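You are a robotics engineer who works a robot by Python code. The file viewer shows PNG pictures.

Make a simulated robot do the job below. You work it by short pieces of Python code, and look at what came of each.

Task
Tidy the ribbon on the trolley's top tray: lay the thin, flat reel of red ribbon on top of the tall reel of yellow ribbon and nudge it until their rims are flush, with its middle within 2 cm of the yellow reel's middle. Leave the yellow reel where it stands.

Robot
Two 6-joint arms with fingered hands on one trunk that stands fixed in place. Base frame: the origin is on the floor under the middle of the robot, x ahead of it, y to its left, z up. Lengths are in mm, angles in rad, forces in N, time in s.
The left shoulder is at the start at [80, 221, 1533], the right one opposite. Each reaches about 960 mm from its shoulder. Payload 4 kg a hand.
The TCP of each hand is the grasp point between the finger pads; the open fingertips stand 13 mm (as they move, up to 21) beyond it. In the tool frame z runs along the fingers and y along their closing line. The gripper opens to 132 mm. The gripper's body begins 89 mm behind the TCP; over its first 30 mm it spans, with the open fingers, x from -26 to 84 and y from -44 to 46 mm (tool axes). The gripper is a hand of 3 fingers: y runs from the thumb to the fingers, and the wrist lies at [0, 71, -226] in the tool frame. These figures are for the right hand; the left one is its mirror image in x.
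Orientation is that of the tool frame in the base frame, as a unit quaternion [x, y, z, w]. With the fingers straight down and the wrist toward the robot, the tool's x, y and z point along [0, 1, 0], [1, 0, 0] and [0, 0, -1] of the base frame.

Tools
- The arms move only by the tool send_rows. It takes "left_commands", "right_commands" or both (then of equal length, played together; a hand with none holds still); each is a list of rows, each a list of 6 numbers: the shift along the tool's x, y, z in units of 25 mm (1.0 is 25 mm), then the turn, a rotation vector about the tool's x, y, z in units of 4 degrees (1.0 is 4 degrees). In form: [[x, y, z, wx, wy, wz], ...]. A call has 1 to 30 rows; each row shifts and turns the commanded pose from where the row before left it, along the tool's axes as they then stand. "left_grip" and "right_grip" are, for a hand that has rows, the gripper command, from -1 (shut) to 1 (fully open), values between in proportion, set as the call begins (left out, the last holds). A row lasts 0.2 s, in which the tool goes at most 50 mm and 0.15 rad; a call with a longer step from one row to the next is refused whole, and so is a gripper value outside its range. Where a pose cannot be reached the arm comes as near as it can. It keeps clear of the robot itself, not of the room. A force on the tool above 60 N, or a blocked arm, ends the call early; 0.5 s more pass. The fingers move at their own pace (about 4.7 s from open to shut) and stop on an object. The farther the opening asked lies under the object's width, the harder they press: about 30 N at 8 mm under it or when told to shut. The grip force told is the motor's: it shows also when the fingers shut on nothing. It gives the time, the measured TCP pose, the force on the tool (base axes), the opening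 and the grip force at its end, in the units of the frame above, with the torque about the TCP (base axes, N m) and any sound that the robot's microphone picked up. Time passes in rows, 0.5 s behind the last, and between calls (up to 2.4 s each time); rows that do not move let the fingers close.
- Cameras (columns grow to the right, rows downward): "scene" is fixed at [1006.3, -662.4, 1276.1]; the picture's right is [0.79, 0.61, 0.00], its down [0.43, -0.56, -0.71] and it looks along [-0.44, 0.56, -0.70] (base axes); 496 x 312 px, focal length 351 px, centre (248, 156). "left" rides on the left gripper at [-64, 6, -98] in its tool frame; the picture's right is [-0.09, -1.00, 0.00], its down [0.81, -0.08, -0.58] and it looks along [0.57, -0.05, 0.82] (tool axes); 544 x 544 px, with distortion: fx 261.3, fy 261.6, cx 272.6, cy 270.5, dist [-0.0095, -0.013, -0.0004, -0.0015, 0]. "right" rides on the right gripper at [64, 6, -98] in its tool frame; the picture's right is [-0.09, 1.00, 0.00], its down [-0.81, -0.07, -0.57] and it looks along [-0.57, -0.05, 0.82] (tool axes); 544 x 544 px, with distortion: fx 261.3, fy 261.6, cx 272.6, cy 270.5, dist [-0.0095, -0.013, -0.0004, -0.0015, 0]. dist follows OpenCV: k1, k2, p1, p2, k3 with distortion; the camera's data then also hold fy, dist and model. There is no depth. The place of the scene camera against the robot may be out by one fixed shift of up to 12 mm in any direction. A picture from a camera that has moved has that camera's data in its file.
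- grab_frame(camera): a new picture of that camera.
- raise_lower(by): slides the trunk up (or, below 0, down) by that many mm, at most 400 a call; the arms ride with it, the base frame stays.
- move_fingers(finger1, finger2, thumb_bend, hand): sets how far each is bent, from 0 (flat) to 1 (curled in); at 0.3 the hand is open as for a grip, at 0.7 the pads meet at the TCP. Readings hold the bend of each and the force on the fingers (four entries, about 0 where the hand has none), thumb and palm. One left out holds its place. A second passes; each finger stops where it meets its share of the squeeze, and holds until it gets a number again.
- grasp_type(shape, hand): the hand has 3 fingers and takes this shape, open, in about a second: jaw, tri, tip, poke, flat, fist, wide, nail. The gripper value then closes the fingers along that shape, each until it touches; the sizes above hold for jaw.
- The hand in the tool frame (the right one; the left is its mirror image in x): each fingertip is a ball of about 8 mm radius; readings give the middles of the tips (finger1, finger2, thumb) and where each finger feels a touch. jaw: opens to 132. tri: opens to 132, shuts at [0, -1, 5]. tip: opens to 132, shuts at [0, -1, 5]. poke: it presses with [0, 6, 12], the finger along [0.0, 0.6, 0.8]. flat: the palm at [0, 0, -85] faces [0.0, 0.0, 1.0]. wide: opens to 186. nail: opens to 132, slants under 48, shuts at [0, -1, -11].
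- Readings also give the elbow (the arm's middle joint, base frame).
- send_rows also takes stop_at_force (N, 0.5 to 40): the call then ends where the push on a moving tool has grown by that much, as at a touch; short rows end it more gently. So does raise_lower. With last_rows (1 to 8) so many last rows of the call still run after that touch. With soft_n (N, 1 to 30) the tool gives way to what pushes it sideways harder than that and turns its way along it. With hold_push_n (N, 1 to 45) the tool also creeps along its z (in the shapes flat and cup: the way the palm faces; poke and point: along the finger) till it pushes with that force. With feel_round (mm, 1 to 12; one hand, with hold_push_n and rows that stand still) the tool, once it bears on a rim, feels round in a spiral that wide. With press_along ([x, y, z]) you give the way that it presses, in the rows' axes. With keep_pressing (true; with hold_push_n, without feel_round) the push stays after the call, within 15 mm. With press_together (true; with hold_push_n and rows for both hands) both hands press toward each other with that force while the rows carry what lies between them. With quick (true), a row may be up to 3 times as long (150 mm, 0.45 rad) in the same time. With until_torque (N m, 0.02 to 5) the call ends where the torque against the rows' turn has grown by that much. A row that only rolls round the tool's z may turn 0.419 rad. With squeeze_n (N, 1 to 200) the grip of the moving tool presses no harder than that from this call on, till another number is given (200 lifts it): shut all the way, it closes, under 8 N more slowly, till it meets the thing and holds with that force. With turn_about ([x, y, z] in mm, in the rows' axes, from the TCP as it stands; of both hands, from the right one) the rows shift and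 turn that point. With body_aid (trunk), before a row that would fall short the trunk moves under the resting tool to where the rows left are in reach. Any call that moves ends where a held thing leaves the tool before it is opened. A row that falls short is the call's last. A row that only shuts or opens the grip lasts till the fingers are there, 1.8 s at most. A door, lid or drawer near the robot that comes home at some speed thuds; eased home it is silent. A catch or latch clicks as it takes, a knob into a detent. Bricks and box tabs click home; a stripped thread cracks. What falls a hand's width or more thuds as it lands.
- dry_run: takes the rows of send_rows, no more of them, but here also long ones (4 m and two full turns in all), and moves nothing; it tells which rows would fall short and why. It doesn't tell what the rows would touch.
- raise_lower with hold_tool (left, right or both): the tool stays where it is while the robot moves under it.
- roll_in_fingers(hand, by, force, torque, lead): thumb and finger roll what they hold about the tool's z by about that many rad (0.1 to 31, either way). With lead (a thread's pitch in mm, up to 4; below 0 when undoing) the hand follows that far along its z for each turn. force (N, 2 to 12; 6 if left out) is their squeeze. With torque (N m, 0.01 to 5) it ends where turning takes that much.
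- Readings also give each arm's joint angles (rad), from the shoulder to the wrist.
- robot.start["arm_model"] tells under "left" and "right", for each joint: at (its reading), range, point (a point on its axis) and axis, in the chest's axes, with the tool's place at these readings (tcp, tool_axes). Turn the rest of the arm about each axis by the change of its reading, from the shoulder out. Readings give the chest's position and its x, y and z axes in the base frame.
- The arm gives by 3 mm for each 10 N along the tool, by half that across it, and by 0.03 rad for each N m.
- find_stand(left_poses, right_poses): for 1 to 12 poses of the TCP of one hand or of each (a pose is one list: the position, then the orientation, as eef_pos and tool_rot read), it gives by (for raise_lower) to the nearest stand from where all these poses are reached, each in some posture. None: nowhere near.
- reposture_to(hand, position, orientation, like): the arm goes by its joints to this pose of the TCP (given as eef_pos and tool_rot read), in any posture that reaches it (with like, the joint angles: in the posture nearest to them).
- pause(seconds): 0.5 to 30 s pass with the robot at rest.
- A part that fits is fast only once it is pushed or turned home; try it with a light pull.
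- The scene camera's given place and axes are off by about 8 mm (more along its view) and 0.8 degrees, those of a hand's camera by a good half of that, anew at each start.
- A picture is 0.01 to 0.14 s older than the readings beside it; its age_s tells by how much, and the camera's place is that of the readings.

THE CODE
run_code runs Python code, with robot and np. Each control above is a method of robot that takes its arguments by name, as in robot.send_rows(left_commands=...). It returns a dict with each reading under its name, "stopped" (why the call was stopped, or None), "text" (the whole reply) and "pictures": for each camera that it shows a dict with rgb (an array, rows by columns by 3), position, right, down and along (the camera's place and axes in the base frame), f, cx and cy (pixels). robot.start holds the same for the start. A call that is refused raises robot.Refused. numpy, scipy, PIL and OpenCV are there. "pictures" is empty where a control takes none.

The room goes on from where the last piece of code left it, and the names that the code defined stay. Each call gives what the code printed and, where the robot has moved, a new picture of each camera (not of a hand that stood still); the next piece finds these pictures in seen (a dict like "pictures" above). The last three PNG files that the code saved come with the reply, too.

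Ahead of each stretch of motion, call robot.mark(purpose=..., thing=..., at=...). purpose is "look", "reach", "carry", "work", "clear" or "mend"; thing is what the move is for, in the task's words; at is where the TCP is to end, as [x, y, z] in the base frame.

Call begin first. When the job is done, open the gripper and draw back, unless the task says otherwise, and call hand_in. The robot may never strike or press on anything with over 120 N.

Request:
begin()

```text
The code runs in /workdir/runs/start0.
time_s: 0.0
left_eef_pos: [485.2, 78.9, 846.1]
left_tool_rot: [0.707, 0.707, -0.001, -0.001]
left_contact_force: [0.1, -0.3, 0.0]
left_torque: [-0.02, -0.02, 0.0]
left_gripper_width: 131.8
left_grasp_force: 0.1
left_shape: jaw
left_bend: [0.3, 0.3, 0.3]
left_finger forces: [0.0, 0.0, 0.1, 0.0, 0.1, 0.0]
left_fingertips: [[-12.7, 74.4, 5.8], [12.0, 74.5, 5.0], [0.1, -74.8, 4.1]]
left_joint angles: [-0.29, 0.374, 0.0, 0.942, 0.202, -1.984, 0.307]
left_elbow: [244.4, 174.6, 1197.1]
right_eef_pos: [483.8, -382.4, 856.8]
right_tool_rot: [0.707, 0.707, 0.0, 0.0]
right_contact_force: [-0.8, 0.2, 0.6]
right_torque: [0.01, 0.01, -0.02]
right_gripper_width: 131.9
right_grasp_force: 0.0
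right_shape: jaw
right_bend: [0.3, 0.3, 0.3]
right_finger forces: [0.0, 0.0, 0.0, 0.0, 0.1, 0.0]
right_fingertips: [[11.5, 73.7, 5.0], [-12.4, 73.5, 4.9], [0.6, -75.5, 3.9]]
right_joint angles: [0.328, 0.375, 0.0, 0.97, -0.23, -2.005, -0.354]
right_elbow: [244.9, -277.6, 1199.0]
trunk travel left (down, up): [-785.0, 55.0]
chest position: [4.1, -1.9, 1532.6]
chest axes: [[1.0, 0.0002, -0.0027], [-0.0002, 1.0, 0.0008], [0.0027, -0.0008, 1.0]]
at 0 s; pictures: scene, right, left
```

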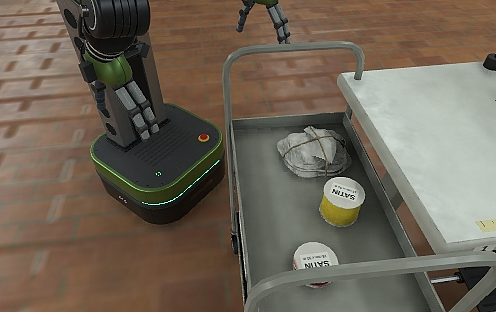

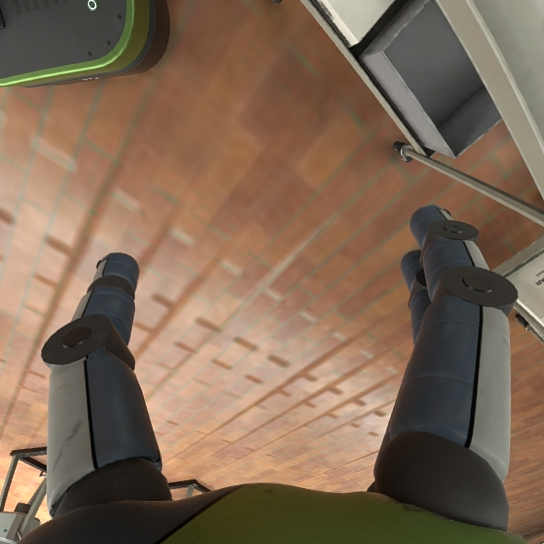

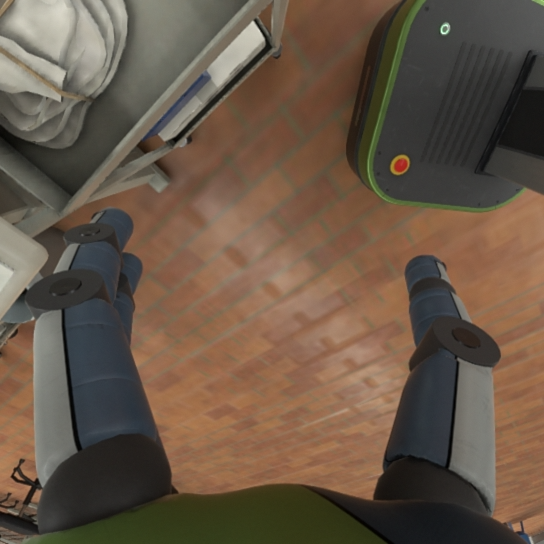

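```python
import numpy as np, cv2
from PIL import Image
S=robot.start
print(S.keys())
for k,p in S['pictures'].items():
    print(k,{a:b for a,b in p.items() if a!='rgb'})
print(S['arm_model'])
im=S['pictures']['scene']['rgb']
Image.fromarray(im).resize((496*3,312*3),Image.LANCZOS).save('scene3.png')
Image.fromarray(im[160:312,260:400]).resize((140*7,152*7),Image.BICUBIC).save('crop.png')
```

```text
dict_keys(['stopped', 'text', 'time_s', 'left_eef_pos', 'left_tool_rot', 'left_contact_force', 'left_torque', 'left_gripper_width', 'left_grasp_force', 'left_shape', 'left_bend', 'left_finger forces', 'left_fingertips', 'left_joint angles', 'left_elbow', 'right_eef_pos', 'right_tool_rot', 'right_contact_force', 'right_torque', 'right_gripper_width', 'right_grasp_force', 'right_shape', 'right_bend', 'right_finger forces', 'right_fingertips', 'right_joint angles', 'right_elbow', 'trunk travel left (down, up)', 'chest position', 'chest axes', 'pictures', 'arm_model'])
scene {'position': array([1006.3, -662.4, 1276.1]), 'right': array([0.7905, 0.6125, 0.    ]), 'down': array([ 0.4309, -0.5562, -0.7106]), 'along': array([-0.4352,  0.5617, -0.7036]), 'f': 350.6, 'cx': 248.0, 'cy': 156.0, 'age_s': 0.017}
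right {'position': array([ 488.9, -317.5,  954.7]), 'right': array([ 0.9957, -0.0925, -0.0026]), 'down': array([-0.0741, -0.8145,  0.5754]), 'along': array([-0.0554, -0.5727, -0.8179]), 'f': 261.3, 'cx': 272.6, 'cy': 270.5, 'fy': 261.6, 'dist': array([-0.0095, -0.013 , -0.0004, -0.0015,  0.    ]), 'model': 'radial', 'age_s': 0.034}
left {'position': array([491. ,  13.3, 946.1]), 'right': array([-0.9957, -0.0924,  0.0026]), 'down': array([-0.074 ,  0.8129,  0.5778]), 'along': array([-0.0555,  0.5751, -0.8162]), 'f': 261.3, 'cx': 272.6, 'cy': 270.5, 'fy': 261.6, 'dist': array([-0.0095, -0.013 , -0.0004, -0.0015,  0.    ]), 'model': 'radial', 'age_s': 0.018}
{'left': {'at': [-0.29042, 0.37315, 0.0, 0.94248, 0.20193, -1.98357, 0.30753], 'range': [[-1.8675, 1.8675], [-1.15192, 2.16421], [0.0, 0.0], [0.03491, 2.56563], [-2.86234, 2.86234], [-2.00713, 2.00713], [-3.00197, 3.00197]], 'point': [[75.6, 222.1, 103.8], [75.9, 222.0, 0.2], [115.5, 210.2, -104.5], [241.6, 172.5, -334.7], [334.1, 144.8, -398.7], [549.9, 80.3, -456.8], [505.1, 80.3, -510.6]], 'axis': [[-0.0027, 0.0008, 1.0], [-0.2864, -0.9581, 0.0], [0.0, 0.0, 0.0], [-0.2864, -0.9581, 0.0], [-0.9278, 0.2773, 0.2496], [-0.2326, -0.953, 0.1942], [0.6395, 0.0006, 0.7688]], 'slides': [False, False, False, False, False, False, False], 'tcp': [480.1, 80.2, -682.7], 'tool_axes': [[0.0, 1.0, -0.0007], [1.0, 0.0, 0.0043], [0.0043, -0.0007, -1.0]]}, 'right': {'at': [0.3276, 0.37455, 0.0, 0.9711, -0.23003, -2.00469, -0.3536], 'range': [[-1.8675, 1.8675], [-1.15192, 2.16421], [0.0, 0.0], [0.03491, 2.56563], [-2.86234, 2.86234], [-2.00713, 2.00713], [-3.00197, 3.00197]], 'point': [[75.6, -219.6, 104.1], [75.9, -219.7, 0.5], [115.1, -233.0, -104.1], [240.1, -275.4, -334.1], [333.3, -307.1, -395.3], [548.0, -380.0, -446.6], [503.3, -380.1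, -500.4]], 'axis': [[0.0027, -0.0008, -1.0], [-0.3217, -0.9468, -0.0001], [0.0, 0.0, 0.0], [-0.3217, -0.9468, -0.0001], [0.9235, -0.3138, -0.2205], [-0.2656, -0.9381, 0.2222], [-0.6393, -0.0011, -0.769]], 'slides': [False, False, False, False, False, False, False], 'tcp': [478.4, -380.3, -672.5], 'tool_axes': [[-0.0006, 1.0, -0.001], [1.0, 0.0006, 0.0046], [0.0046, -0.001, -1.0]]}}
at 0 s; pictures: scene3.png, crop.png
```

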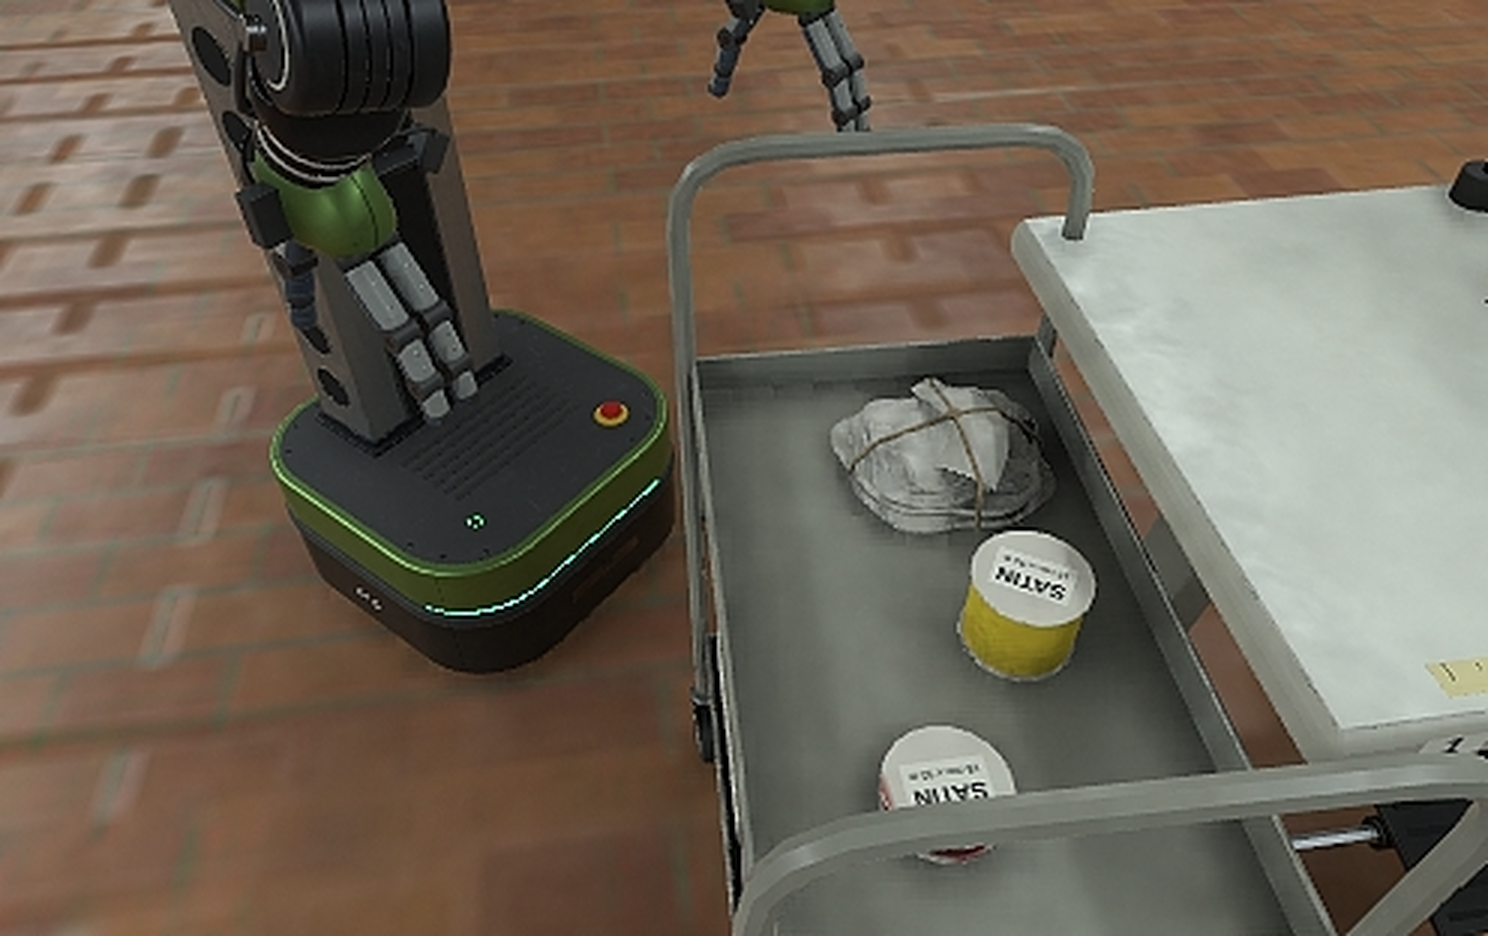

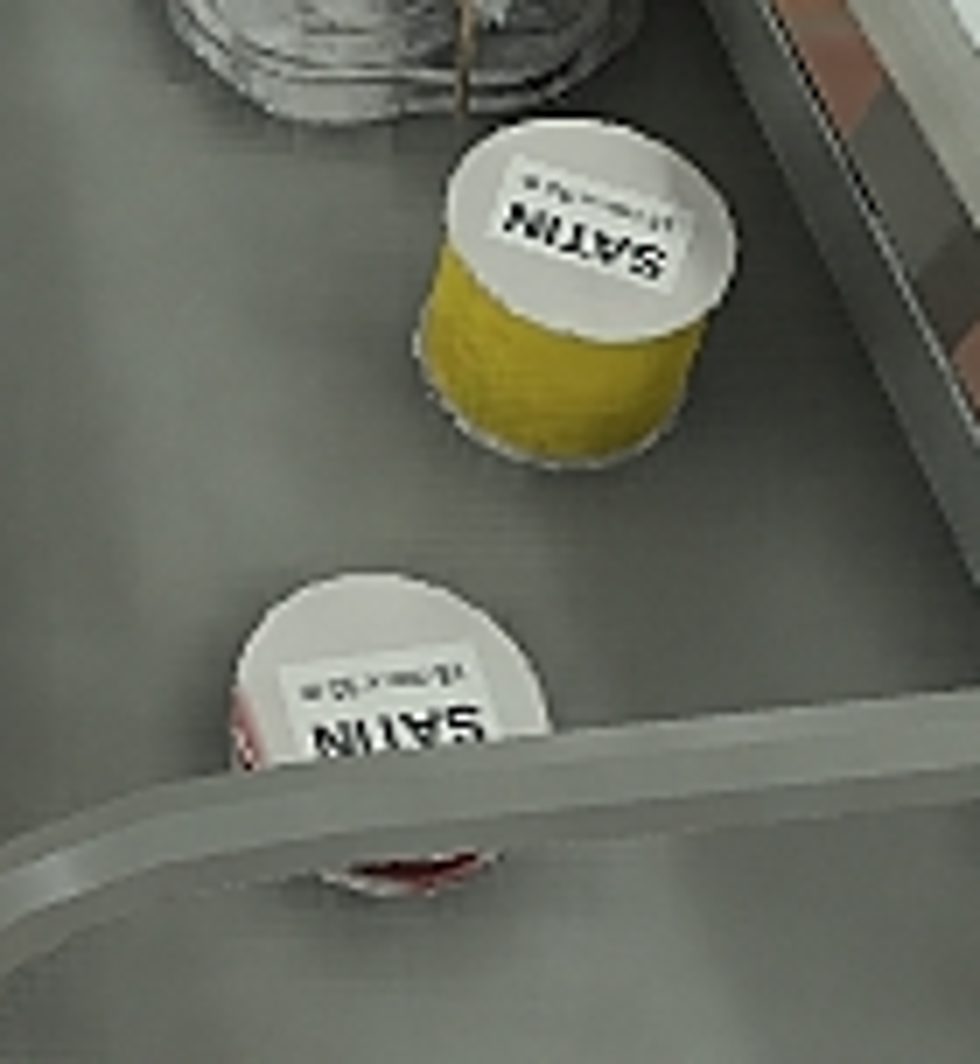

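```python
P=S['pictures']
Image.fromarray(P['left']['rgb'][0:300,0:320]).resize((320*4,300*4),Image.BICUBIC).save('l.png')
Image.fromarray(P['right']['rgb'][0:360,260:544]).resize((284*4,360*4),Image.BICUBIC).save('r.png')
Image.fromarray(im[30:200,210:400]).resize((190*7,170*7),Image.BICUBIC).save('crop.png')
```

```text
at 0 s; pictures: l.png, r.png, crop.png
```

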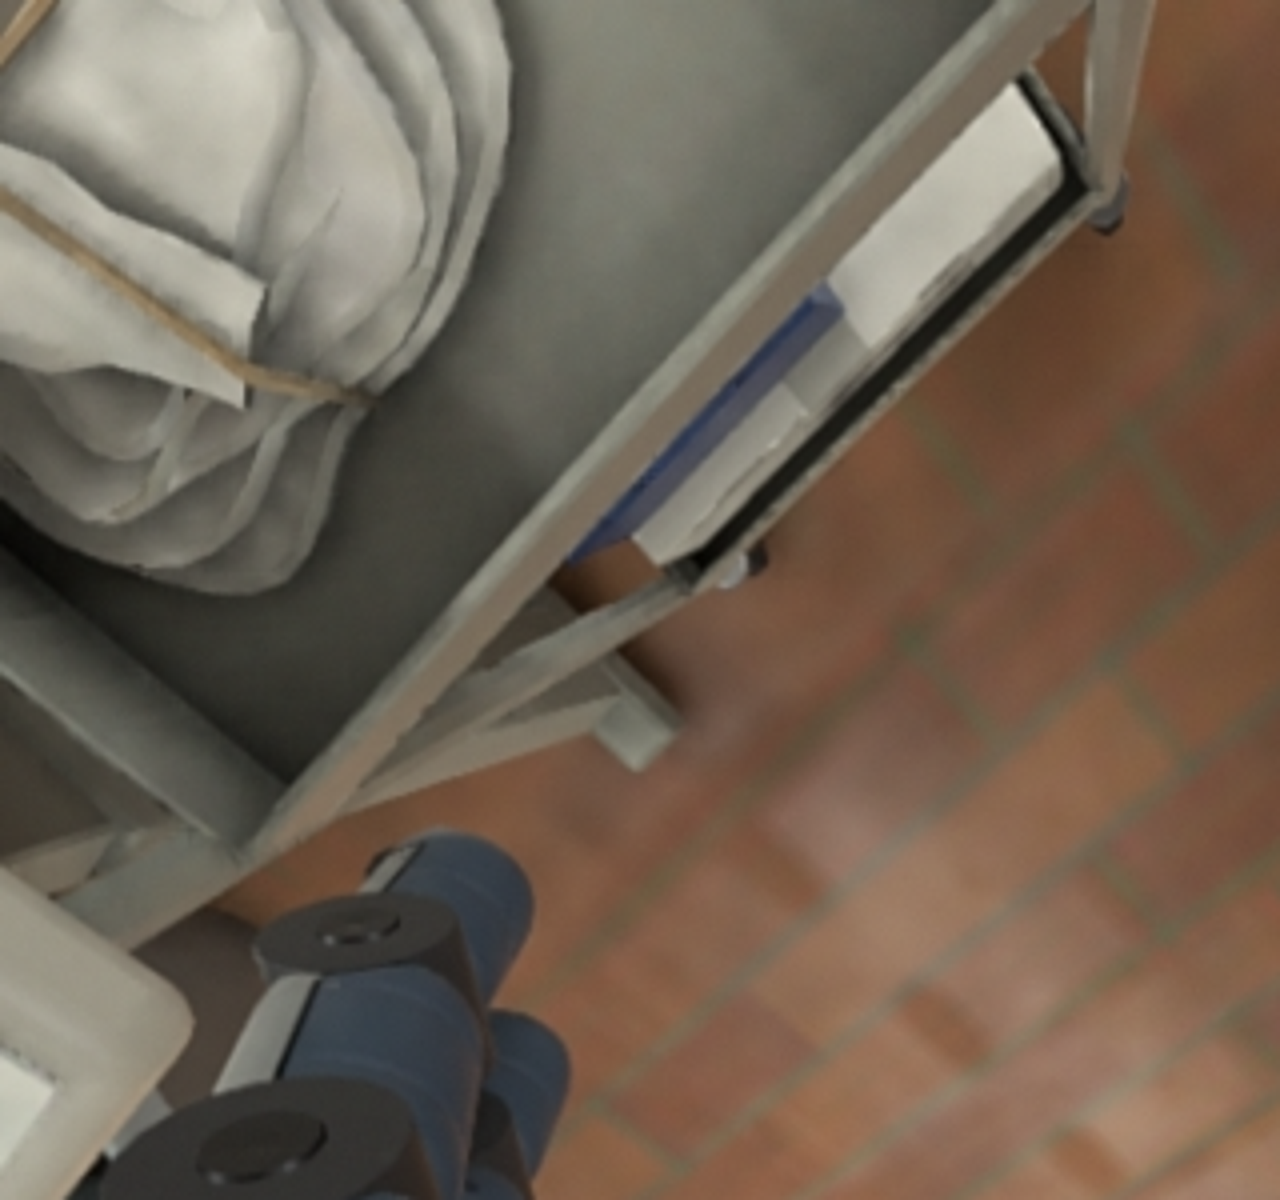

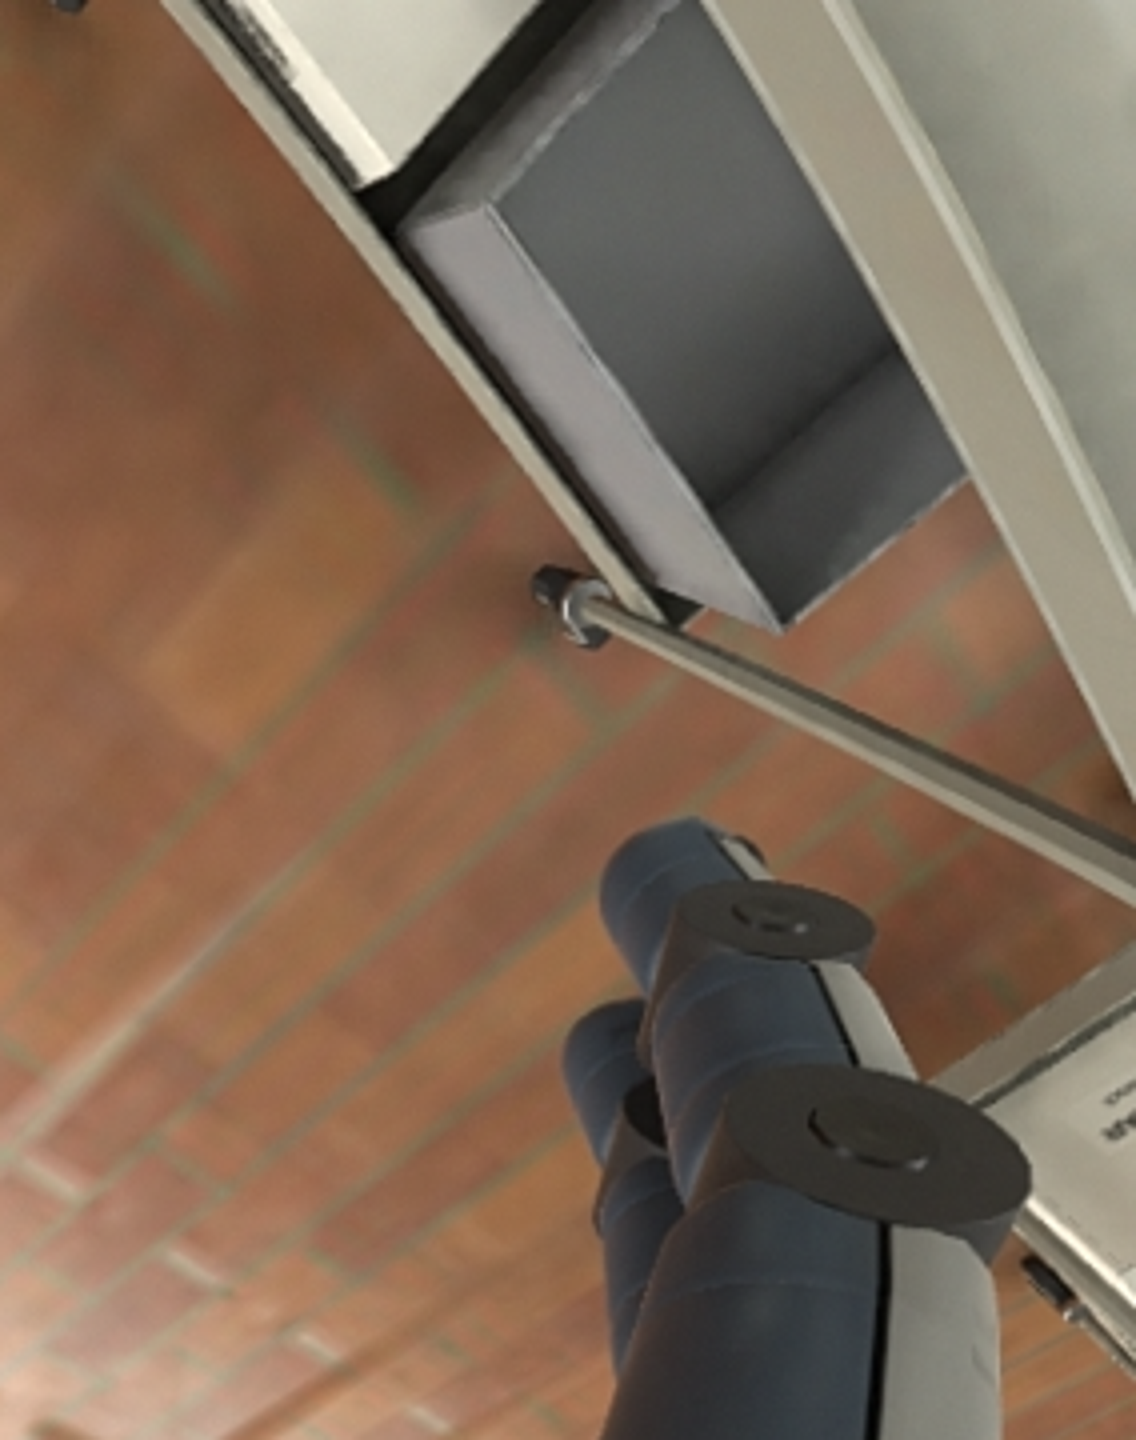

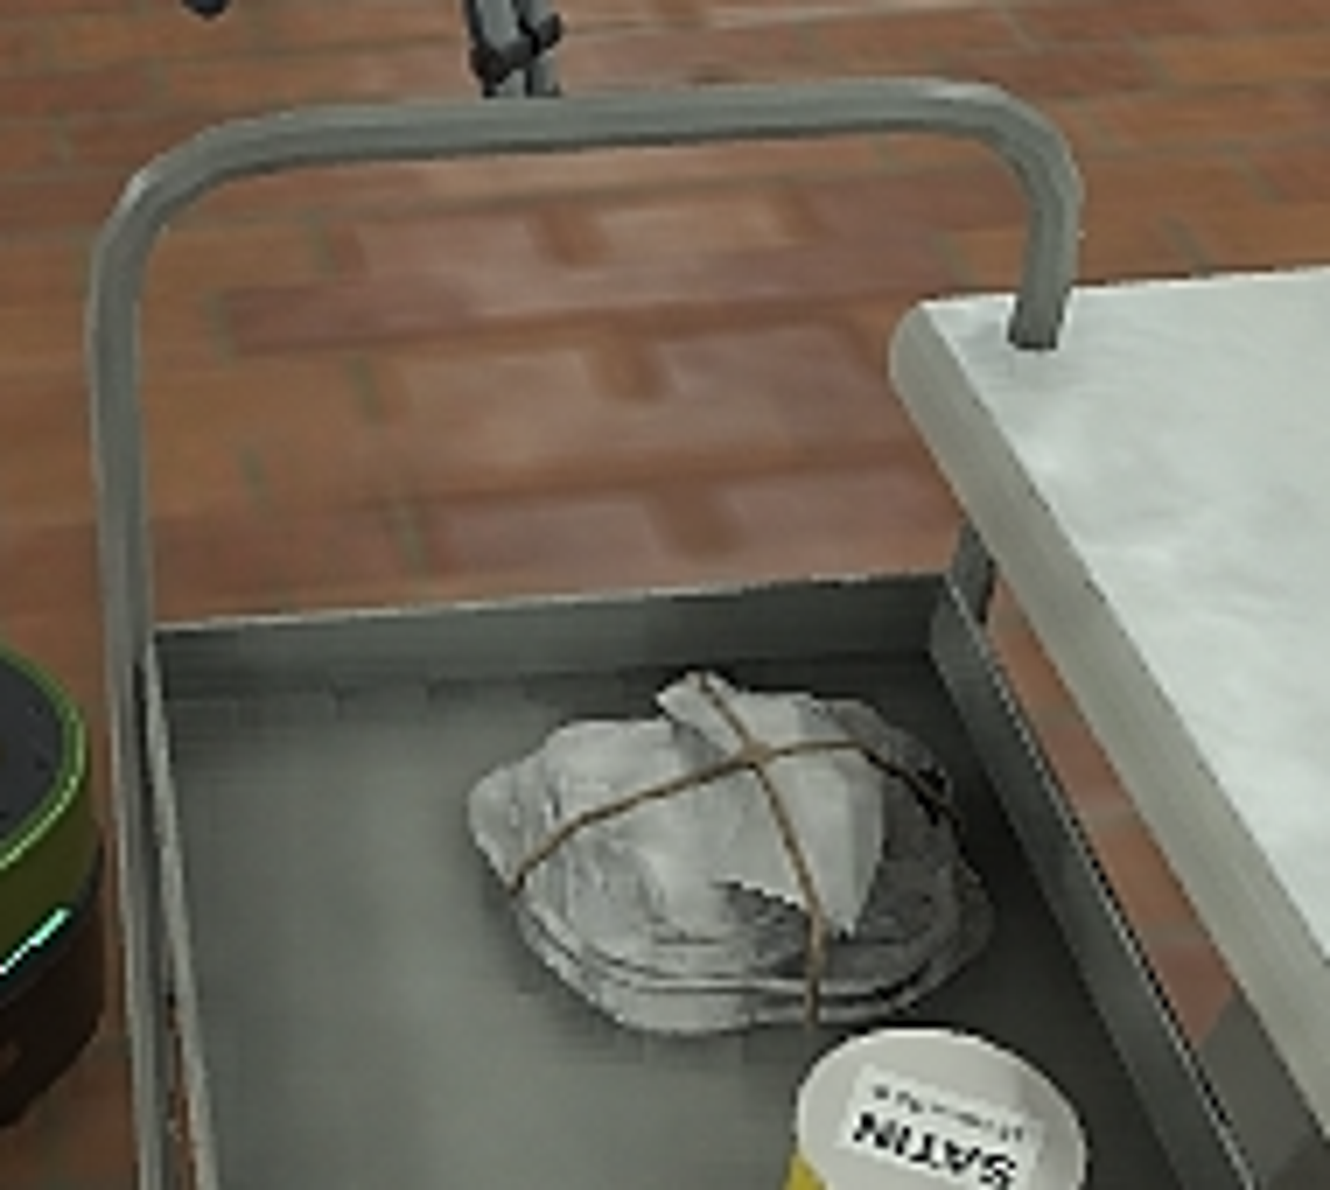

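```python
from scipy.spatial.transform import Rotation as Rot
def ray(p,u,v):
    if 'dist' in p:
        K=np.array([[p['f'],0,p['cx']],[0,p['fy'],p['cy']],[0,0,1]])
        x,y=cv2.undistortPoints(np.array([[[u,v]]],float),K,np.array(p['dist']))[0,0]
    else:
        x,y=(u-p['cx'])/p['f'],(v-p['cy'])/p['f']
    d=x*np.array(p['right'])+y*np.array(p['down'])+np.array(p['along'])
    return np.array(p['position'],float),d/np.linalg.norm(d)
def proj(p,X):
    X=np.atleast_2d(X)-p['position']
    c=np.stack([X@p['right'],X@p['down'],X@p['along']],1)
    if 'dist' in p:
        K=np.array([[p['f'],0,p['cx']],[0,p['fy'],p['cy']],[0,0,1]])
        return cv2.projectPoints(c,np.zeros(3),np.zeros(3),K,np.array(p['dist']))[0][:,0]
    return np.stack([c[:,0]/c[:,2]*p['f']+p['cx'],c[:,1]/c[:,2]*p['f']+p['cy']],1)
def tri(*rs):
    A=np.zeros((3,3));b=np.zeros(3)
    for o,d in rs:
        M=np.eye(3)-np.outer(d,d);A+=M;b+=M@o
    X=np.linalg.solve(A,b)
    return X,[np.linalg.norm(np.cross(X-o,d)) for o,d in rs]
def onz(p,u,v,z):
    o,d=ray(p,u,v);return o+d*(z-o[2])/d[2]
np.set_printoptions(precision=3,suppress=True)
sc=P['scene'];L=P['left'];R=P['right']
f=lambda a,b:(a/7+210-.5,b/7+30-.5)
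g=lambda a,b:(a/4-.5,b/4-.5)
print('corner top',tri(ray(sc,*f(945,572)),ray(L,*g(245,860))))
print('flap',tri(ray(sc,*f(657,697)),ray(L,*g(262,290))))
print('string',tri(ray(sc,*f(700,675)),ray(L,*g(245,370))))
print('table corner',tri(ray(sc,*f(920,302)),ray(L,*g(55,1085))))
print('estop',tri(ray(sc,203.3,136.7),ray(L,400,165)))
for h in ['left','right']:
    Rm=Rot.from_quat(S[h+'_tool_rot']).as_matrix()
    print(h,proj(sc,np.array(S[h+'_fingertips'])@Rm.T+S[h+'_eef_pos'])*3)
```

```text
corner top (array([729.24 , 157.933, 652.542]), [np.float64(3.323831712335392), np.float64(3.3238317123353784)])
flap (array([677.301,  14.776, 652.239]), [np.float64(2.900750016698192), np.float64(2.900750016698128)])
string (array([684.99 ,  31.68 , 655.703]), [np.float64(1.7600068478966497), np.float64(1.7600068478967155)])
table corner (array([694.277, 155.271, 768.651]), [np.float64(2.7219491284594617), np.float64(2.721949128459541)])
estop (array([135.112, 146.012, 233.591]), [np.float64(6.460356176726196), np.float64(6.4603561767262265)])
left [[851.599 135.39 ]
 [867.372 123.927]
 [725.817  81.162]]
right [[462.12  381.608]
 [432.093 401.258]
 [301.82  301.885]]
at 0 s; pictures: none, as the robot has not moved
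```

```python
for z in [590,600,610,620,630,640,650]:
    print(z,'corner bottom',onz(sc,*f(932,655),z),'top',onz(sc,*f(945,572),z),'Ltop',onz(L,*g(245,860),z),'Lbot',onz(L,*g(290,790),z))
h=lambda a,b:(a/7+260-.5,b/7+160-.5)
ytop=[(447,215),(470,155),(520,123),(575,117),(640,135),(700,180),(737,250),(715,310),(670,337),(620,342),(550,325),(480,280)]
ybot=[(415,345),(430,395),(480,445),(560,470),(620,460),(665,430)]
rtop=[(237,680),(270,615),(320,582),(375,573),(440,590),(500,635),(540,695),(551,730),(420,860),(470,852)]
def circ(pts):
    pts=np.array(pts)[:,:2];A=np.c_[2*pts,np.ones(len(pts))];s=np.linalg.lstsq(A,(pts**2).sum(1),rcond=None)[0]
    r=np.sqrt(s[2]+s[0]**2+s[1]**2);return s[:2],r,np.std(np.linalg.norm(pts-s[:2],axis=1))
for z in [590,600,610,620,630,660,670,680,690]:
    print(z,'ytop',circ([onz(sc,*h(*p),z) for p in ytop]),'\n    ybot',circ([onz(sc,*h(*p),z) for p in ybot]),'\n    rtop',circ([onz(sc,*h(*p),z) for p in rtop]))
t=lambda a,b:(a/3-.5,b/3-.5)
for p in [(697,360),(1033,337),(750,870),(1330,930)]:
    print('rim',onz(sc,*t(*p),645))
for p in [(1025,220),(1338,728),(1488,712)]:
    print('table',onz(sc,*t(*p),768))
for z in [850,880,900,920]:
    print(z,'handle',[onz(sc,*t(*p),z) for p in [(740,150),(1040,135),(850,835),(1440,775)]])
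```

```text
590 corner bottom [723.743 177.132 590.   ] top [701.035 234.746 590.   ] Ltop [783.799 192.65  590.   ] Lbot [758.074 164.219 590.   ]
600 corner bottom [727.861 164.895 600.   ] top [705.484 221.67  600.   ] Ltop [775.577 187.613 600.   ] Lbot [750.574 159.981 600.   ]
610 corner bottom [731.98  152.659 610.   ] top [709.934 208.594 610.   ] Ltop [767.355 182.577 610.   ] Lbot [743.074 155.742 610.   ]
620 corner bottom [736.098 140.423 620.   ] top [714.383 195.518 620.   ] Ltop [759.132 177.54  620.   ] Lbot [735.574 151.504 620.   ]
630 corner bottom [740.216 128.187 630.   ] top [718.832 182.442 630.   ] Ltop [750.91  172.504 630.   ] Lbot [728.074 147.266 630.   ]
640 corner bottom [744.334 115.95  640.   ] top [723.281 169.366 640.   ] Ltop [742.687 167.467 640.   ] Lbot [720.574 143.028 640.   ]
650 corner bottom [748.453 103.714 650.   ] top [727.731 156.29  650.   ] Ltop [734.465 162.431 650.   ] Lbot [713.074 138.79  650.   ]
590 ytop (array([851.622, -67.675]), np.float64(51.34678647988369), np.float64(1.0596263785680573)) 
    ybot (array([ 866.7  , -131.119]), np.float64(44.63392626754456), np.float64(0.27743819514982077)) 
    rtop (array([ 890.864, -278.993]), np.float64(47.38494428239161), np.float64(0.6651555571496217))
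600 ytop (array([853.876, -76.343]), np.float64(50.59840014436878), np.float64(1.0441821812420555)) 
    ybot (array([ 868.735, -138.863]), np.float64(43.98338077469218), np.float64(0.27339449605116267)) 
    rtop (array([ 892.547, -284.581]), np.float64(46.694302331039616), np.float64(0.6554608252279341))
610 ytop (array([856.131, -85.011]), np.float64(49.85001380885067), np.float64(1.0287379839160296)) 
    ybot (array([ 870.769, -146.606]), np.float64(43.33283528181156), np.float64(0.2693507969525866)) 
    rtop (array([ 894.229, -290.169]), np.float64(46.00366037967874), np.float64(0.6457660933062879))
620 ytop (array([858.385, -93.68 ]), np.float64(49.10162747332544), np.float64(1.013293786589869)) 
    ybot (array([ 872.804, -154.35 ]), np.float64(42.68228978896851), np.float64(0.26530709785383416)) 
    rtop (array([ 895.912, -295.757]), np.float64(45.313018428318685), np.float64(0.6360713613845866))
630 ytop (array([ 860.64 , -102.348]), np.float64(48.35324113781596), np.float64(0.9978495892636359)) 
    ybot (array([ 874.839, -162.093]), np.float64(42.03174429607928), np.float64(0.26126339875534943)) 
    rtop (array([ 897.594, -301.345]), np.float64(44.62237647695917), np.float64(0.6263766294629711))
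660 ytop (array([ 867.403, -128.352]), np.float64(46.108082131266634), np.float64(0.9515169972847334)) 
    ybot (array([ 880.943, -185.324]), np.float64(40.08010781745163), np.float64(0.2491323014595737)) 
    rtop (array([ 902.642, -318.11 ]), np.float64(42.5504506228988), np.float64(0.5972924336979657))
670 ytop (array([ 869.657, -137.021]), np.float64(45.359695795741345), np.float64(0.9360727999584199)) 
    ybot (array([ 882.977, -193.067]), np.float64(39.4295623245672), np.float64(0.245088602361039)) 
    rtop (array([ 904.324, -323.698]), np.float64(41.85980867153742), np.float64(0.587597701776233))
680 ytop (array([ 871.912, -145.689]), np.float64(44.61130946021828), np.float64(0.9206286026320573)) 
    ybot (array([ 885.012, -200.811]), np.float64(38.77901683168603), np.float64(0.2410449032624633)) 
    rtop (array([ 906.007, -329.287]), np.float64(41.16916672018701), np.float64(0.5779029698545248))
690 ytop (array([ 874.166, -154.357]), np.float64(43.862923124709624), np.float64(0.9051844053056591)) 
    ybot (array([ 887.047, -208.554]), np.float64(38.12847133879503), np.float64(0.23700120416388074)) 
    rtop (array([ 907.689, -334.875]), np.float64(40.47852476883644), np.float64(0.5682082379327639))
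rim [488.576 -69.65  645.   ]
rim [725.317 158.936 645.   ]
rim [ 832.85  -434.019  645.   ]
rim [1126.18  -252.811  645.   ]
table [695.429 150.884 768.   ]
table [1073.414 -216.902  768.   ]
table [1136.446 -155.229  768.   ]
850 handle [array([508.143, -26.889, 850.   ]), array([693.244, 149.531, 850.   ]), array([ 913.541, -469.967,  850.   ]), array([1105.531, -285.66 ,  850.   ])]
880 handle [array([543.216, -71.633, 880.   ]), array([715.285,  92.366, 880.   ]), array([ 920.072, -483.515,  880.   ]), array([1098.544, -312.185,  880.   ])]
900 handle [array([ 566.599, -101.462,  900.   ]), array([729.979,  54.256, 900.   ]), array([ 924.426, -492.548,  900.   ]), array([1093.887, -329.868,  900.   ])]
920 handle [array([ 589.981, -131.291,  920.   ]), array([744.673,  16.146, 920.   ]), array([ 928.78, -501.58,  920.  ]), array([1089.229, -347.551,  920.   ])]
at 0 s; pictures: none, as the robot has not moved
```

```python
from scipy.optimize import least_squares
AM=S['arm_model']
def fk(hand,q,chest):
    m=AM[hand];Rr=np.eye(3);tt=np.zeros(3);pts=[]
    for i in range(7):
        a=np.array(m['axis'][i]);p=np.array(m['point'][i])
        pts.append(Rr@p+tt+chest)
        if np.linalg.norm(a)<.5: continue
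        Ri=Rot.from_rotvec(a/np.linalg.norm(a)*(q[i]-m['at'][i])).as_matrix()
        tt=tt+Rr@(p-Ri@p);Rr=Rr@Ri
    return Rr@np.array(m['tcp'])+tt+chest,Rr@np.array(m['tool_axes']).T,np.array(pts)
def ik(hand,pos,Rm,chest,q0):
    rg=np.array(AM[hand]['range']);idx=[0,1,3,4,5,6]
    def full(x):
        q=np.zeros(7);q[idx]=x;return q
    def res(x):
        p,Rr,_=fk(hand,full(x),chest)
        return np.r_[p-pos,300*Rot.from_matrix(Rr@Rm.T).as_rotvec()]
    s=least_squares(res,np.clip(np.array(q0)[idx],rg[idx,0]+1e-4,rg[idx,1]-1e-4),bounds=(rg[idx,0],rg[idx,1]))
    return full(s.x),np.linalg.norm(s.fun)
def ori(yaw,th,ph=0):
    a=np.radians(yaw);y=np.array([np.cos(a),np.sin(a),0]);z=np.array([0,0,-1.]);x=np.cross(y,z)
    R0=np.c_[x,y,z]
    return R0@Rot.from_rotvec([np.radians(ph),0,0]).as_matrix()@Rot.from_rotvec([0,np.radians(th),0]).as_matrix()
def pose(p,Rm): return [float(v) for v in np.r_[p,Rot.from_matrix(Rm).as_quat()]]
W=np.array([0,71,-226.])
for yaw,th,ph in [(-135,22,0),(-135,18,0),(-140,15,2),(-150,12,3),(-130,26,0),(-125,30,0),(125,-22,0),(180,0,0),(180,0,8)]:
    Rm=ori(yaw,th,ph);p=np.array([897,-300,622.])-Rm[:,2]*10
    w=p+Rm@W
    q,e=ik('right',p,Rm,np.array([4.1,-1.9,880]),[0.1,-.3,0,.6,0,-.8,1.5*np.sign(th+.1)])
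    q2,e2=ik('right',p,Rm,np.array([4.1,-1.9,880]),[0.1,1.3,0,.6,0,-.8,-1.5*np.sign(th+.1)])
    print(yaw,th,ph,'wrist',w,np.linalg.norm(w[:2]-[80,-221.6]).round(),q,round(e,1),q2,round(e2,1))
    print('   ',robot.find_stand(right_poses=[pose(p,Rm)])['text'])
print('table foot',onz(L,160,192,30),onz(L,170,183,0))
```

```text
-135 22 0 wrist [ 784.282 -287.691  840.815] 707.0 [ 0.093  1.235  0.     0.579  0.355 -1.116  2.082] 0.0 [-0.092  1.334  0.     0.035 -0.839 -0.355 -3.002] 194.3
    by: None
-135 18 0 wrist [ 795.228 -298.637  846.449] 719.0 [ 0.107  1.386  0.     0.282  0.423 -1.033  2.036] 0.0 [-0.094  1.347  0.     0.035 -0.775 -0.39  -3.002] 206.5
    by: None
-140 15 2 wrist [ 797.287 -303.933  847.342] 722.0 [ 0.114  1.42   0.     0.211  0.434 -0.977  2.115] 1.8 [-0.087  1.38   0.     0.035 -0.66  -0.461 -3.002] 194.3
    by: None
-150 12 3 wrist [ 800.6   -298.999  848.811] 725.0 [ 0.107  1.422  0.     0.211  0.349 -0.925  2.331] 4.0 [-0.065  1.428  0.     0.035 -0.515 -0.573 -3.002] 160.4
    by: None
-130 26 0 wrist [ 772.11  -287.889  834.115] 695.0 [ 0.095  1.154  0.     0.727  0.379 -1.162  1.986] 0.0 [-0.077  1.295  0.     0.035 -0.969 -0.223 -3.002] 197.5
    by: None
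-125 30 0 wrist [ 759.616 -290.478  826.382] 683.0 [ 0.101  1.088  0.     0.841  0.415 -1.189  1.882] 0.0 [ 0.101  1.482  0.     0.035 -2.625  0.866 -1.451] 27.5
    by: -700.0
125 -22 0 wrist [ 783.857 -292.548  840.815] 707.0 [ 0.101  1.236  0.     0.578 -0.341 -1.11  -2.102] 0.0 [ 0.284  1.339  0.     0.035  0.827 -0.372  3.002] 190.9
    by: None
180 0 0 wrist [ 826. -300.  858.] 750.0 [ 0.106  1.434  0.     0.206  0.091 -0.902  3.002] 24.1 [ 0.053  1.51   0.     0.035 -0.14  -0.792 -3.002] 56.7
    by: None
180 0 8 wrist [ 793.846 -300.     845.822] 718.0 [ 0.109  1.355  0.     0.344  0.107 -0.87   3.   ] 0.0 [ 0.055  1.497  0.     0.035 -0.146 -0.688 -3.002] 47.4
    by: None
table foot [857.342 355.898  30.   ] [828.558 330.651   0.   ]
at 0 s; pictures: scene
```

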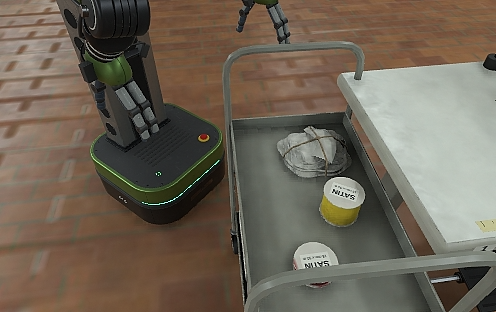

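```python
def cur(r,hand): return np.array(r[hand+'_eef_pos'],float),Rot.from_quat(r[hand+'_tool_rot']).as_matrix()
def rows_from(poses):
    out=[]
    for (p0,R0),(p1,R1) in zip(poses[:-1],poses[1:]):
        out.append([float(v) for v in np.r_[R0.T@(p1-p0)/25,np.degrees(Rot.from_matrix(R0.T@R1).as_rotvec())/4]])
    return out
def line(p0,R0,p1,R1,n,ease=True):
    rv=Rot.from_matrix(R0.T@R1).as_rotvec();s=np.linspace(0,1,n+1)
    if ease: s=0.5*s+0.5*(3*s**2-2*s**3)
    return [(p0+(np.array(p1)-p0)*k,R0@Rot.from_rotvec(rv*k).as_matrix()) for k in s]
p0,R0=cur(S,'right')
for yaw,th,ph in [(-135,18,0),(-135,20,0),(-135,22,0),(-132,24,0),(-130,26,0)]:
    Rm=ori(yaw,th,ph);p=np.array([897,-300,622.+660])-Rm[:,2]*10
    ps=line(p0,R0,[650,-320,950],Rm,12,False)+line(np.array([650,-320,950.]),Rm,p,Rm,10,False)[1:]
    print(yaw,th,robot.dry_run(right_commands=rows_from(ps))['text'])
```

```text
-135 18 right hand would fall short: row 1, 2 (row 1: joint 5 at its end (1 is at the shoulder); short by 5.0 mm and 0.052 rad; another posture of the arm reaches the last pose; with body_aid the robot looks for a place from which the rows are in reach)
right fingertips at the last pose, as now bent (base frame): [[850.0, -358.0, 1291.0], [833.0, -341.0, 1284.0], [947.0, -244.0, 1288.0]]
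-135 20 right hand would fall short: row 1, 2 (row 1: joint 5 at its end (1 is at the shoulder); short by 5.0 mm and 0.052 rad; another posture of the arm reaches the last pose; with body_aid the robot looks for a place from which the rows are in reach)
right fingertips at the last pose, as now bent (base frame): [[849.0, -357.0, 1292.0], [833.0, -341.0, 1283.0], [946.0, -243.0, 1288.0]]
-135 22 right hand would fall short: row 1, 2 (row 1: joint 5 at its end (1 is at the shoulder); short by 5.0 mm and 0.052 rad; another posture of the arm reaches the last pose; with body_aid the robot looks for a place from which the rows are in reach)
right fingertips at the last pose, as now bent (base frame): [[850.0, -357.0, 1292.0], [834.0, -341.0, 1283.0], [947.0, -243.0, 1289.0]]
-132 24 right hand would fall short: row 1 (row 1: joint 5 at its end (1 is at the shoulder); short by 5.0 mm and 0.052 rad; another posture of the arm reaches the last pose; with body_aid the robot looks for a place from which the rows are in reach)
right fingertips at the last pose, as now bent (base frame): [[852.0, -358.0, 1292.0], [836.0, -344.0, 1282.0], [943.0, -240.0, 1288.0]]
-130 26 every row is in reach
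right fingertips at the last pose, as now bent (base frame): [[854.0, -361.0, 1293.0], [838.0, -347.0, 1282.0], [941.0, -239.0, 1288.0]]
at 0 s; pictures: scene
```

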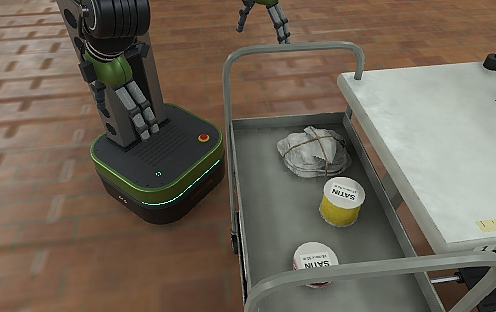

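```python
def ease(n):
    s=np.linspace(0,1,n+1);return 0.5*s+0.5*(3*s**2-2*s**3)
n=22
pA=np.array([700,-315,880.])
psR=[(p0+(pA-p0)*k,ori(-135*k,22*min(1,k*1.6))) for k in ease(n)];psR[0]=(p0,R0)
pl,Rl=cur(S,'left')
psL=line(pl,Rl,[485,235,835],Rl,n)
ch=np.array(S['chest position'])
q=S['right_joint angles']
for p,Rm in psR[::3]+psR[-1:]:
    q,e=ik('right',p,Rm,ch,q);print(p,q,round(e,1))
rr,rl=rows_from(psR),rows_from(psL)
print(np.max([np.linalg.norm(r[3:])*np.radians(4) for r in rr]))
print(robot.dry_run(right_commands=rr,left_commands=rl)['text'])
for dz in [-200,-400]:
    q,e=ik('right',pA,Rm,ch+[0,0,dz],q);print(dz,q,round(e,1),fk('right',q,ch+[0,0,dz])[2][[3,5]])
for p,dz in [([880,-303,880],-400),([880,-303,720],-560),([885,-303,720],-640),([894,-303,631],-640)]:
    q,e=ik('right',np.array(p),Rm,ch+[0,0,dz],q);print(p,dz,q,round(e,1),fk('right',q,ch+[0,0,dz])[2][[3,5]])
```

```text
[ 483.8 -382.4  856.8] [ 0.327  0.388  0.     0.939 -0.228 -1.992 -0.349] 0.0
[ 504.023 -376.095  858.97 ] [ 0.357  0.474  0.     0.807 -0.048 -1.983 -0.161] 0.0
[ 533.018 -367.056  862.081] [ 0.397  0.55   0.     0.682  0.208 -1.915  0.089] 0.0
[ 567.494 -356.308  865.781] [ 0.429  0.539  0.     0.7    0.489 -1.791  0.369] 0.0
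[ 604.164 -344.877  869.716] [ 0.423  0.441  0.     0.855  0.722 -1.575  0.661] 0.0
[ 639.737 -333.787  873.533] [ 0.352  0.374  0.     0.961  0.808 -1.269  0.981] 0.0
[ 670.924 -324.064  876.88 ] [ 0.258  0.38   0.     0.962  0.759 -0.972  1.318] 0.0
[ 694.437 -316.734  879.403] [ 0.18   0.424  0.     0.901  0.63  -0.749  1.633] 0.0
[ 700. -315.  880.] [ 0.162  0.441  0.     0.876  0.583 -0.699  1.72 ] 0.0
0.13811542154499593
every row is in reach
left fingertips at the last pose, as now bent (base frame): [[558.0, 224.0, 832.0], [558.0, 248.0, 832.0], [409.0, 236.0, 833.0]]
right fingertips at the last pose, as now bent (base frame): [[655.0, -375.0, 881.0], [639.0, -359.0, 872.0], [752.0, -261.0, 877.0]]
-200 [ 0.162  0.406  0.     1.523  0.384 -1.247  2.06 ] 0.0 [[ 261.254 -251.353 1004.035]
 [ 590.277 -305.196 1089.132]]
-400 [ 0.163  0.658  0.     1.748  0.366 -1.692  2.234] 0.0 [[ 336.627 -263.717  860.353]
 [ 590.275 -305.2   1089.129]]
[880, -303, 880] -400 [ 0.103  1.149  0.     0.746  0.349 -1.196  2.103] 0.0 [[ 436.02  -258.559 1015.172]
 [ 770.277 -293.197 1089.131]]
[880, -303, 720] -560 [ 0.103  1.149  0.     0.746  0.349 -1.196  2.103] 0.0 [[ 436.02  -258.559  855.172]
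 [ 770.277 -293.197  929.131]]
[885, -303, 720] -640 [ 0.103  1.287  0.     0.697  0.338 -1.279  2.135] 0.0 [[ 448.828 -259.61   825.687]
 [ 775.276 -293.198  929.131]]
[894, -303, 631] -640 [ 0.101  1.225  0.     0.563  0.365 -1.094  2.063] 0.0 [[ 443.982 -258.617  802.71 ]
 [ 784.277 -293.196  840.132]]
at 0 s; pictures: scene
```

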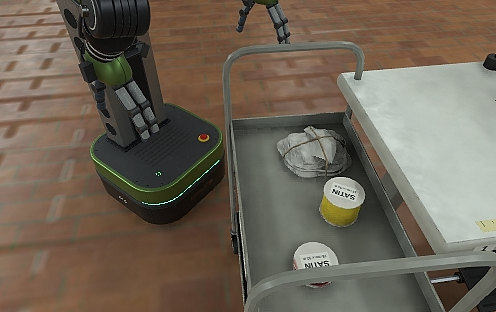

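```python
robot.mark(purpose="reach",thing="reel of red ribbon",at=pA.tolist())
r=robot.send_rows(right_commands=rr,left_commands=rl,right_grip=0.72)
print(r['text']);r1=r
pic1=r['pictures']
```

```text
time_s: 5.7
left_eef_pos: [484.1, 236.2, 836.6]
left_tool_rot: [0.707, 0.707, 0.0, -0.002]
left_contact_force: [0.0, -0.3, -0.2]
left_torque: [-0.02, 0.03, 0.02]
left_gripper_width: 131.8
left_grasp_force: 0.1
left_shape: jaw
left_bend: [0.3, 0.3, 0.3]
left_finger forces: [0.0, 0.0, 0.0, 0.1, 0.0, 0.0]
left_fingertips: [[-12.7, 74.4, 5.8], [12.0, 74.5, 5.0], [0.1, -74.8, 4.1]]
left_joint angles: [0.033, 0.312, 0.0, 1.0, -0.024, -2.011, -0.035]
left_elbow: [227.7, 225.5, 1185.7]
right_eef_pos: [698.0, -314.6, 881.9]
right_tool_rot: [0.907, -0.375, 0.175, 0.074]
right_contact_force: [0.8, 0.1, 0.2]
right_torque: [-0.01, -0.03, 0.03]
right_gripper_width: 113.2
right_grasp_force: 0.0
right_shape: jaw
right_bend: [0.36, 0.36, 0.36]
right_finger forces: [0.0, 0.0, 0.0, 0.0, 0.0, 0.0]
right_fingertips: [[12.1, 64.3, 4.9], [-11.7, 65.3, 4.8], [0.3, -65.0, 3.7]]
right_joint angles: [0.164, 0.421, 0.0, 0.927, 0.565, -0.724, 1.742]
right_elbow: [265.9, -248.8, 1203.5]
left joints allow a turn about the tool's z of: [2.967, -2.967]
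right joints allow a turn about the tool's z of: [0.524, -1.047]
trunk travel left (down, up): [-785.0, 55.0]
chest position: [3.9, -0.6, 1531.9]
chest axes: [[1.0, 0.0, -0.0029], [0.0, 1.0, 0.0002], [0.0029, -0.0002, 1.0]]
at 6 s; pictures: scene, right, left
```

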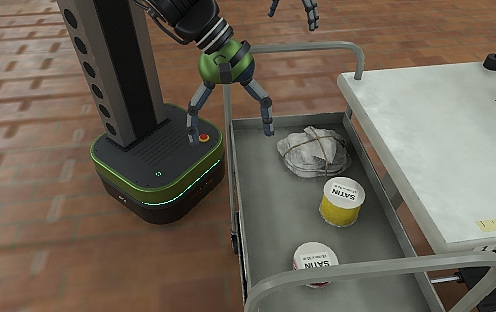

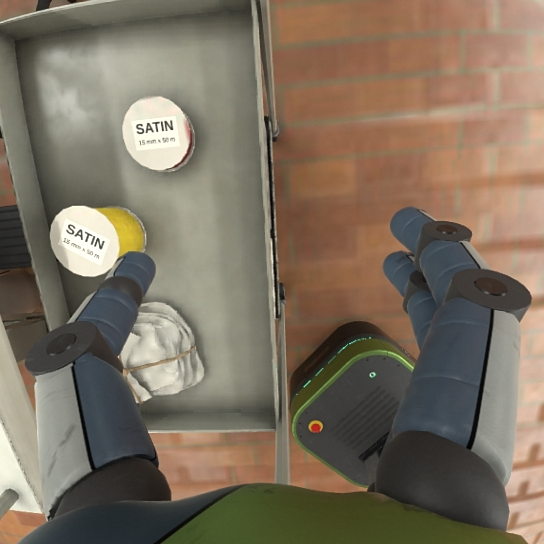

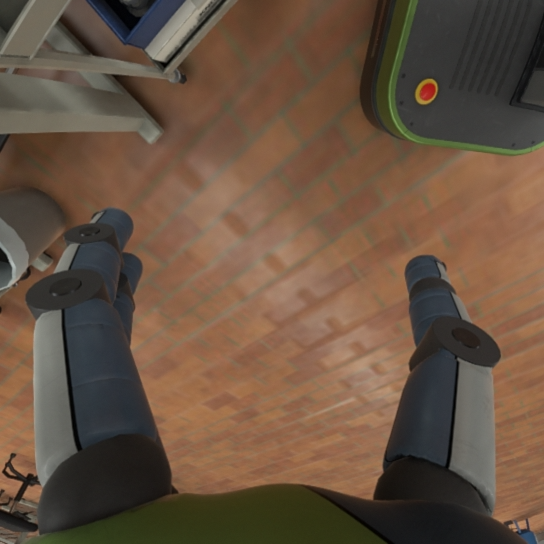

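```python
A=seen['right'];scA=seen['scene']
def crop(p,x0,y0,x1,y1,k,name,circles=(),pts=()):
    I=np.array(Image.fromarray(p['rgb'][y0:y1,x0:x1]).resize(((x1-x0)*k,(y1-y0)*k),Image.BICUBIC))
    a=np.linspace(0,2*np.pi,60)
    for (cx,cy,cz,rad) in circles:
        uv=proj(p,np.c_[cx+rad*np.cos(a),cy+rad*np.sin(a),cz+0*a])
        for u,v in uv: cv2.circle(I,(int((u+.5-x0)*k),int((v+.5-y0)*k)),1,(0,0,255),-1)
    for u,v in pts: cv2.circle(I,(int((u+.5-x0)*k),int((v+.5-y0)*k)),2,(0,255,0),-1)
    Image.fromarray(I).save(name)
crop(A,110,85,210,185,10,'a.png');crop(A,40,190,160,290,10,'b.png')
```

```text
at 6 s; pictures: a.png, b.png
```

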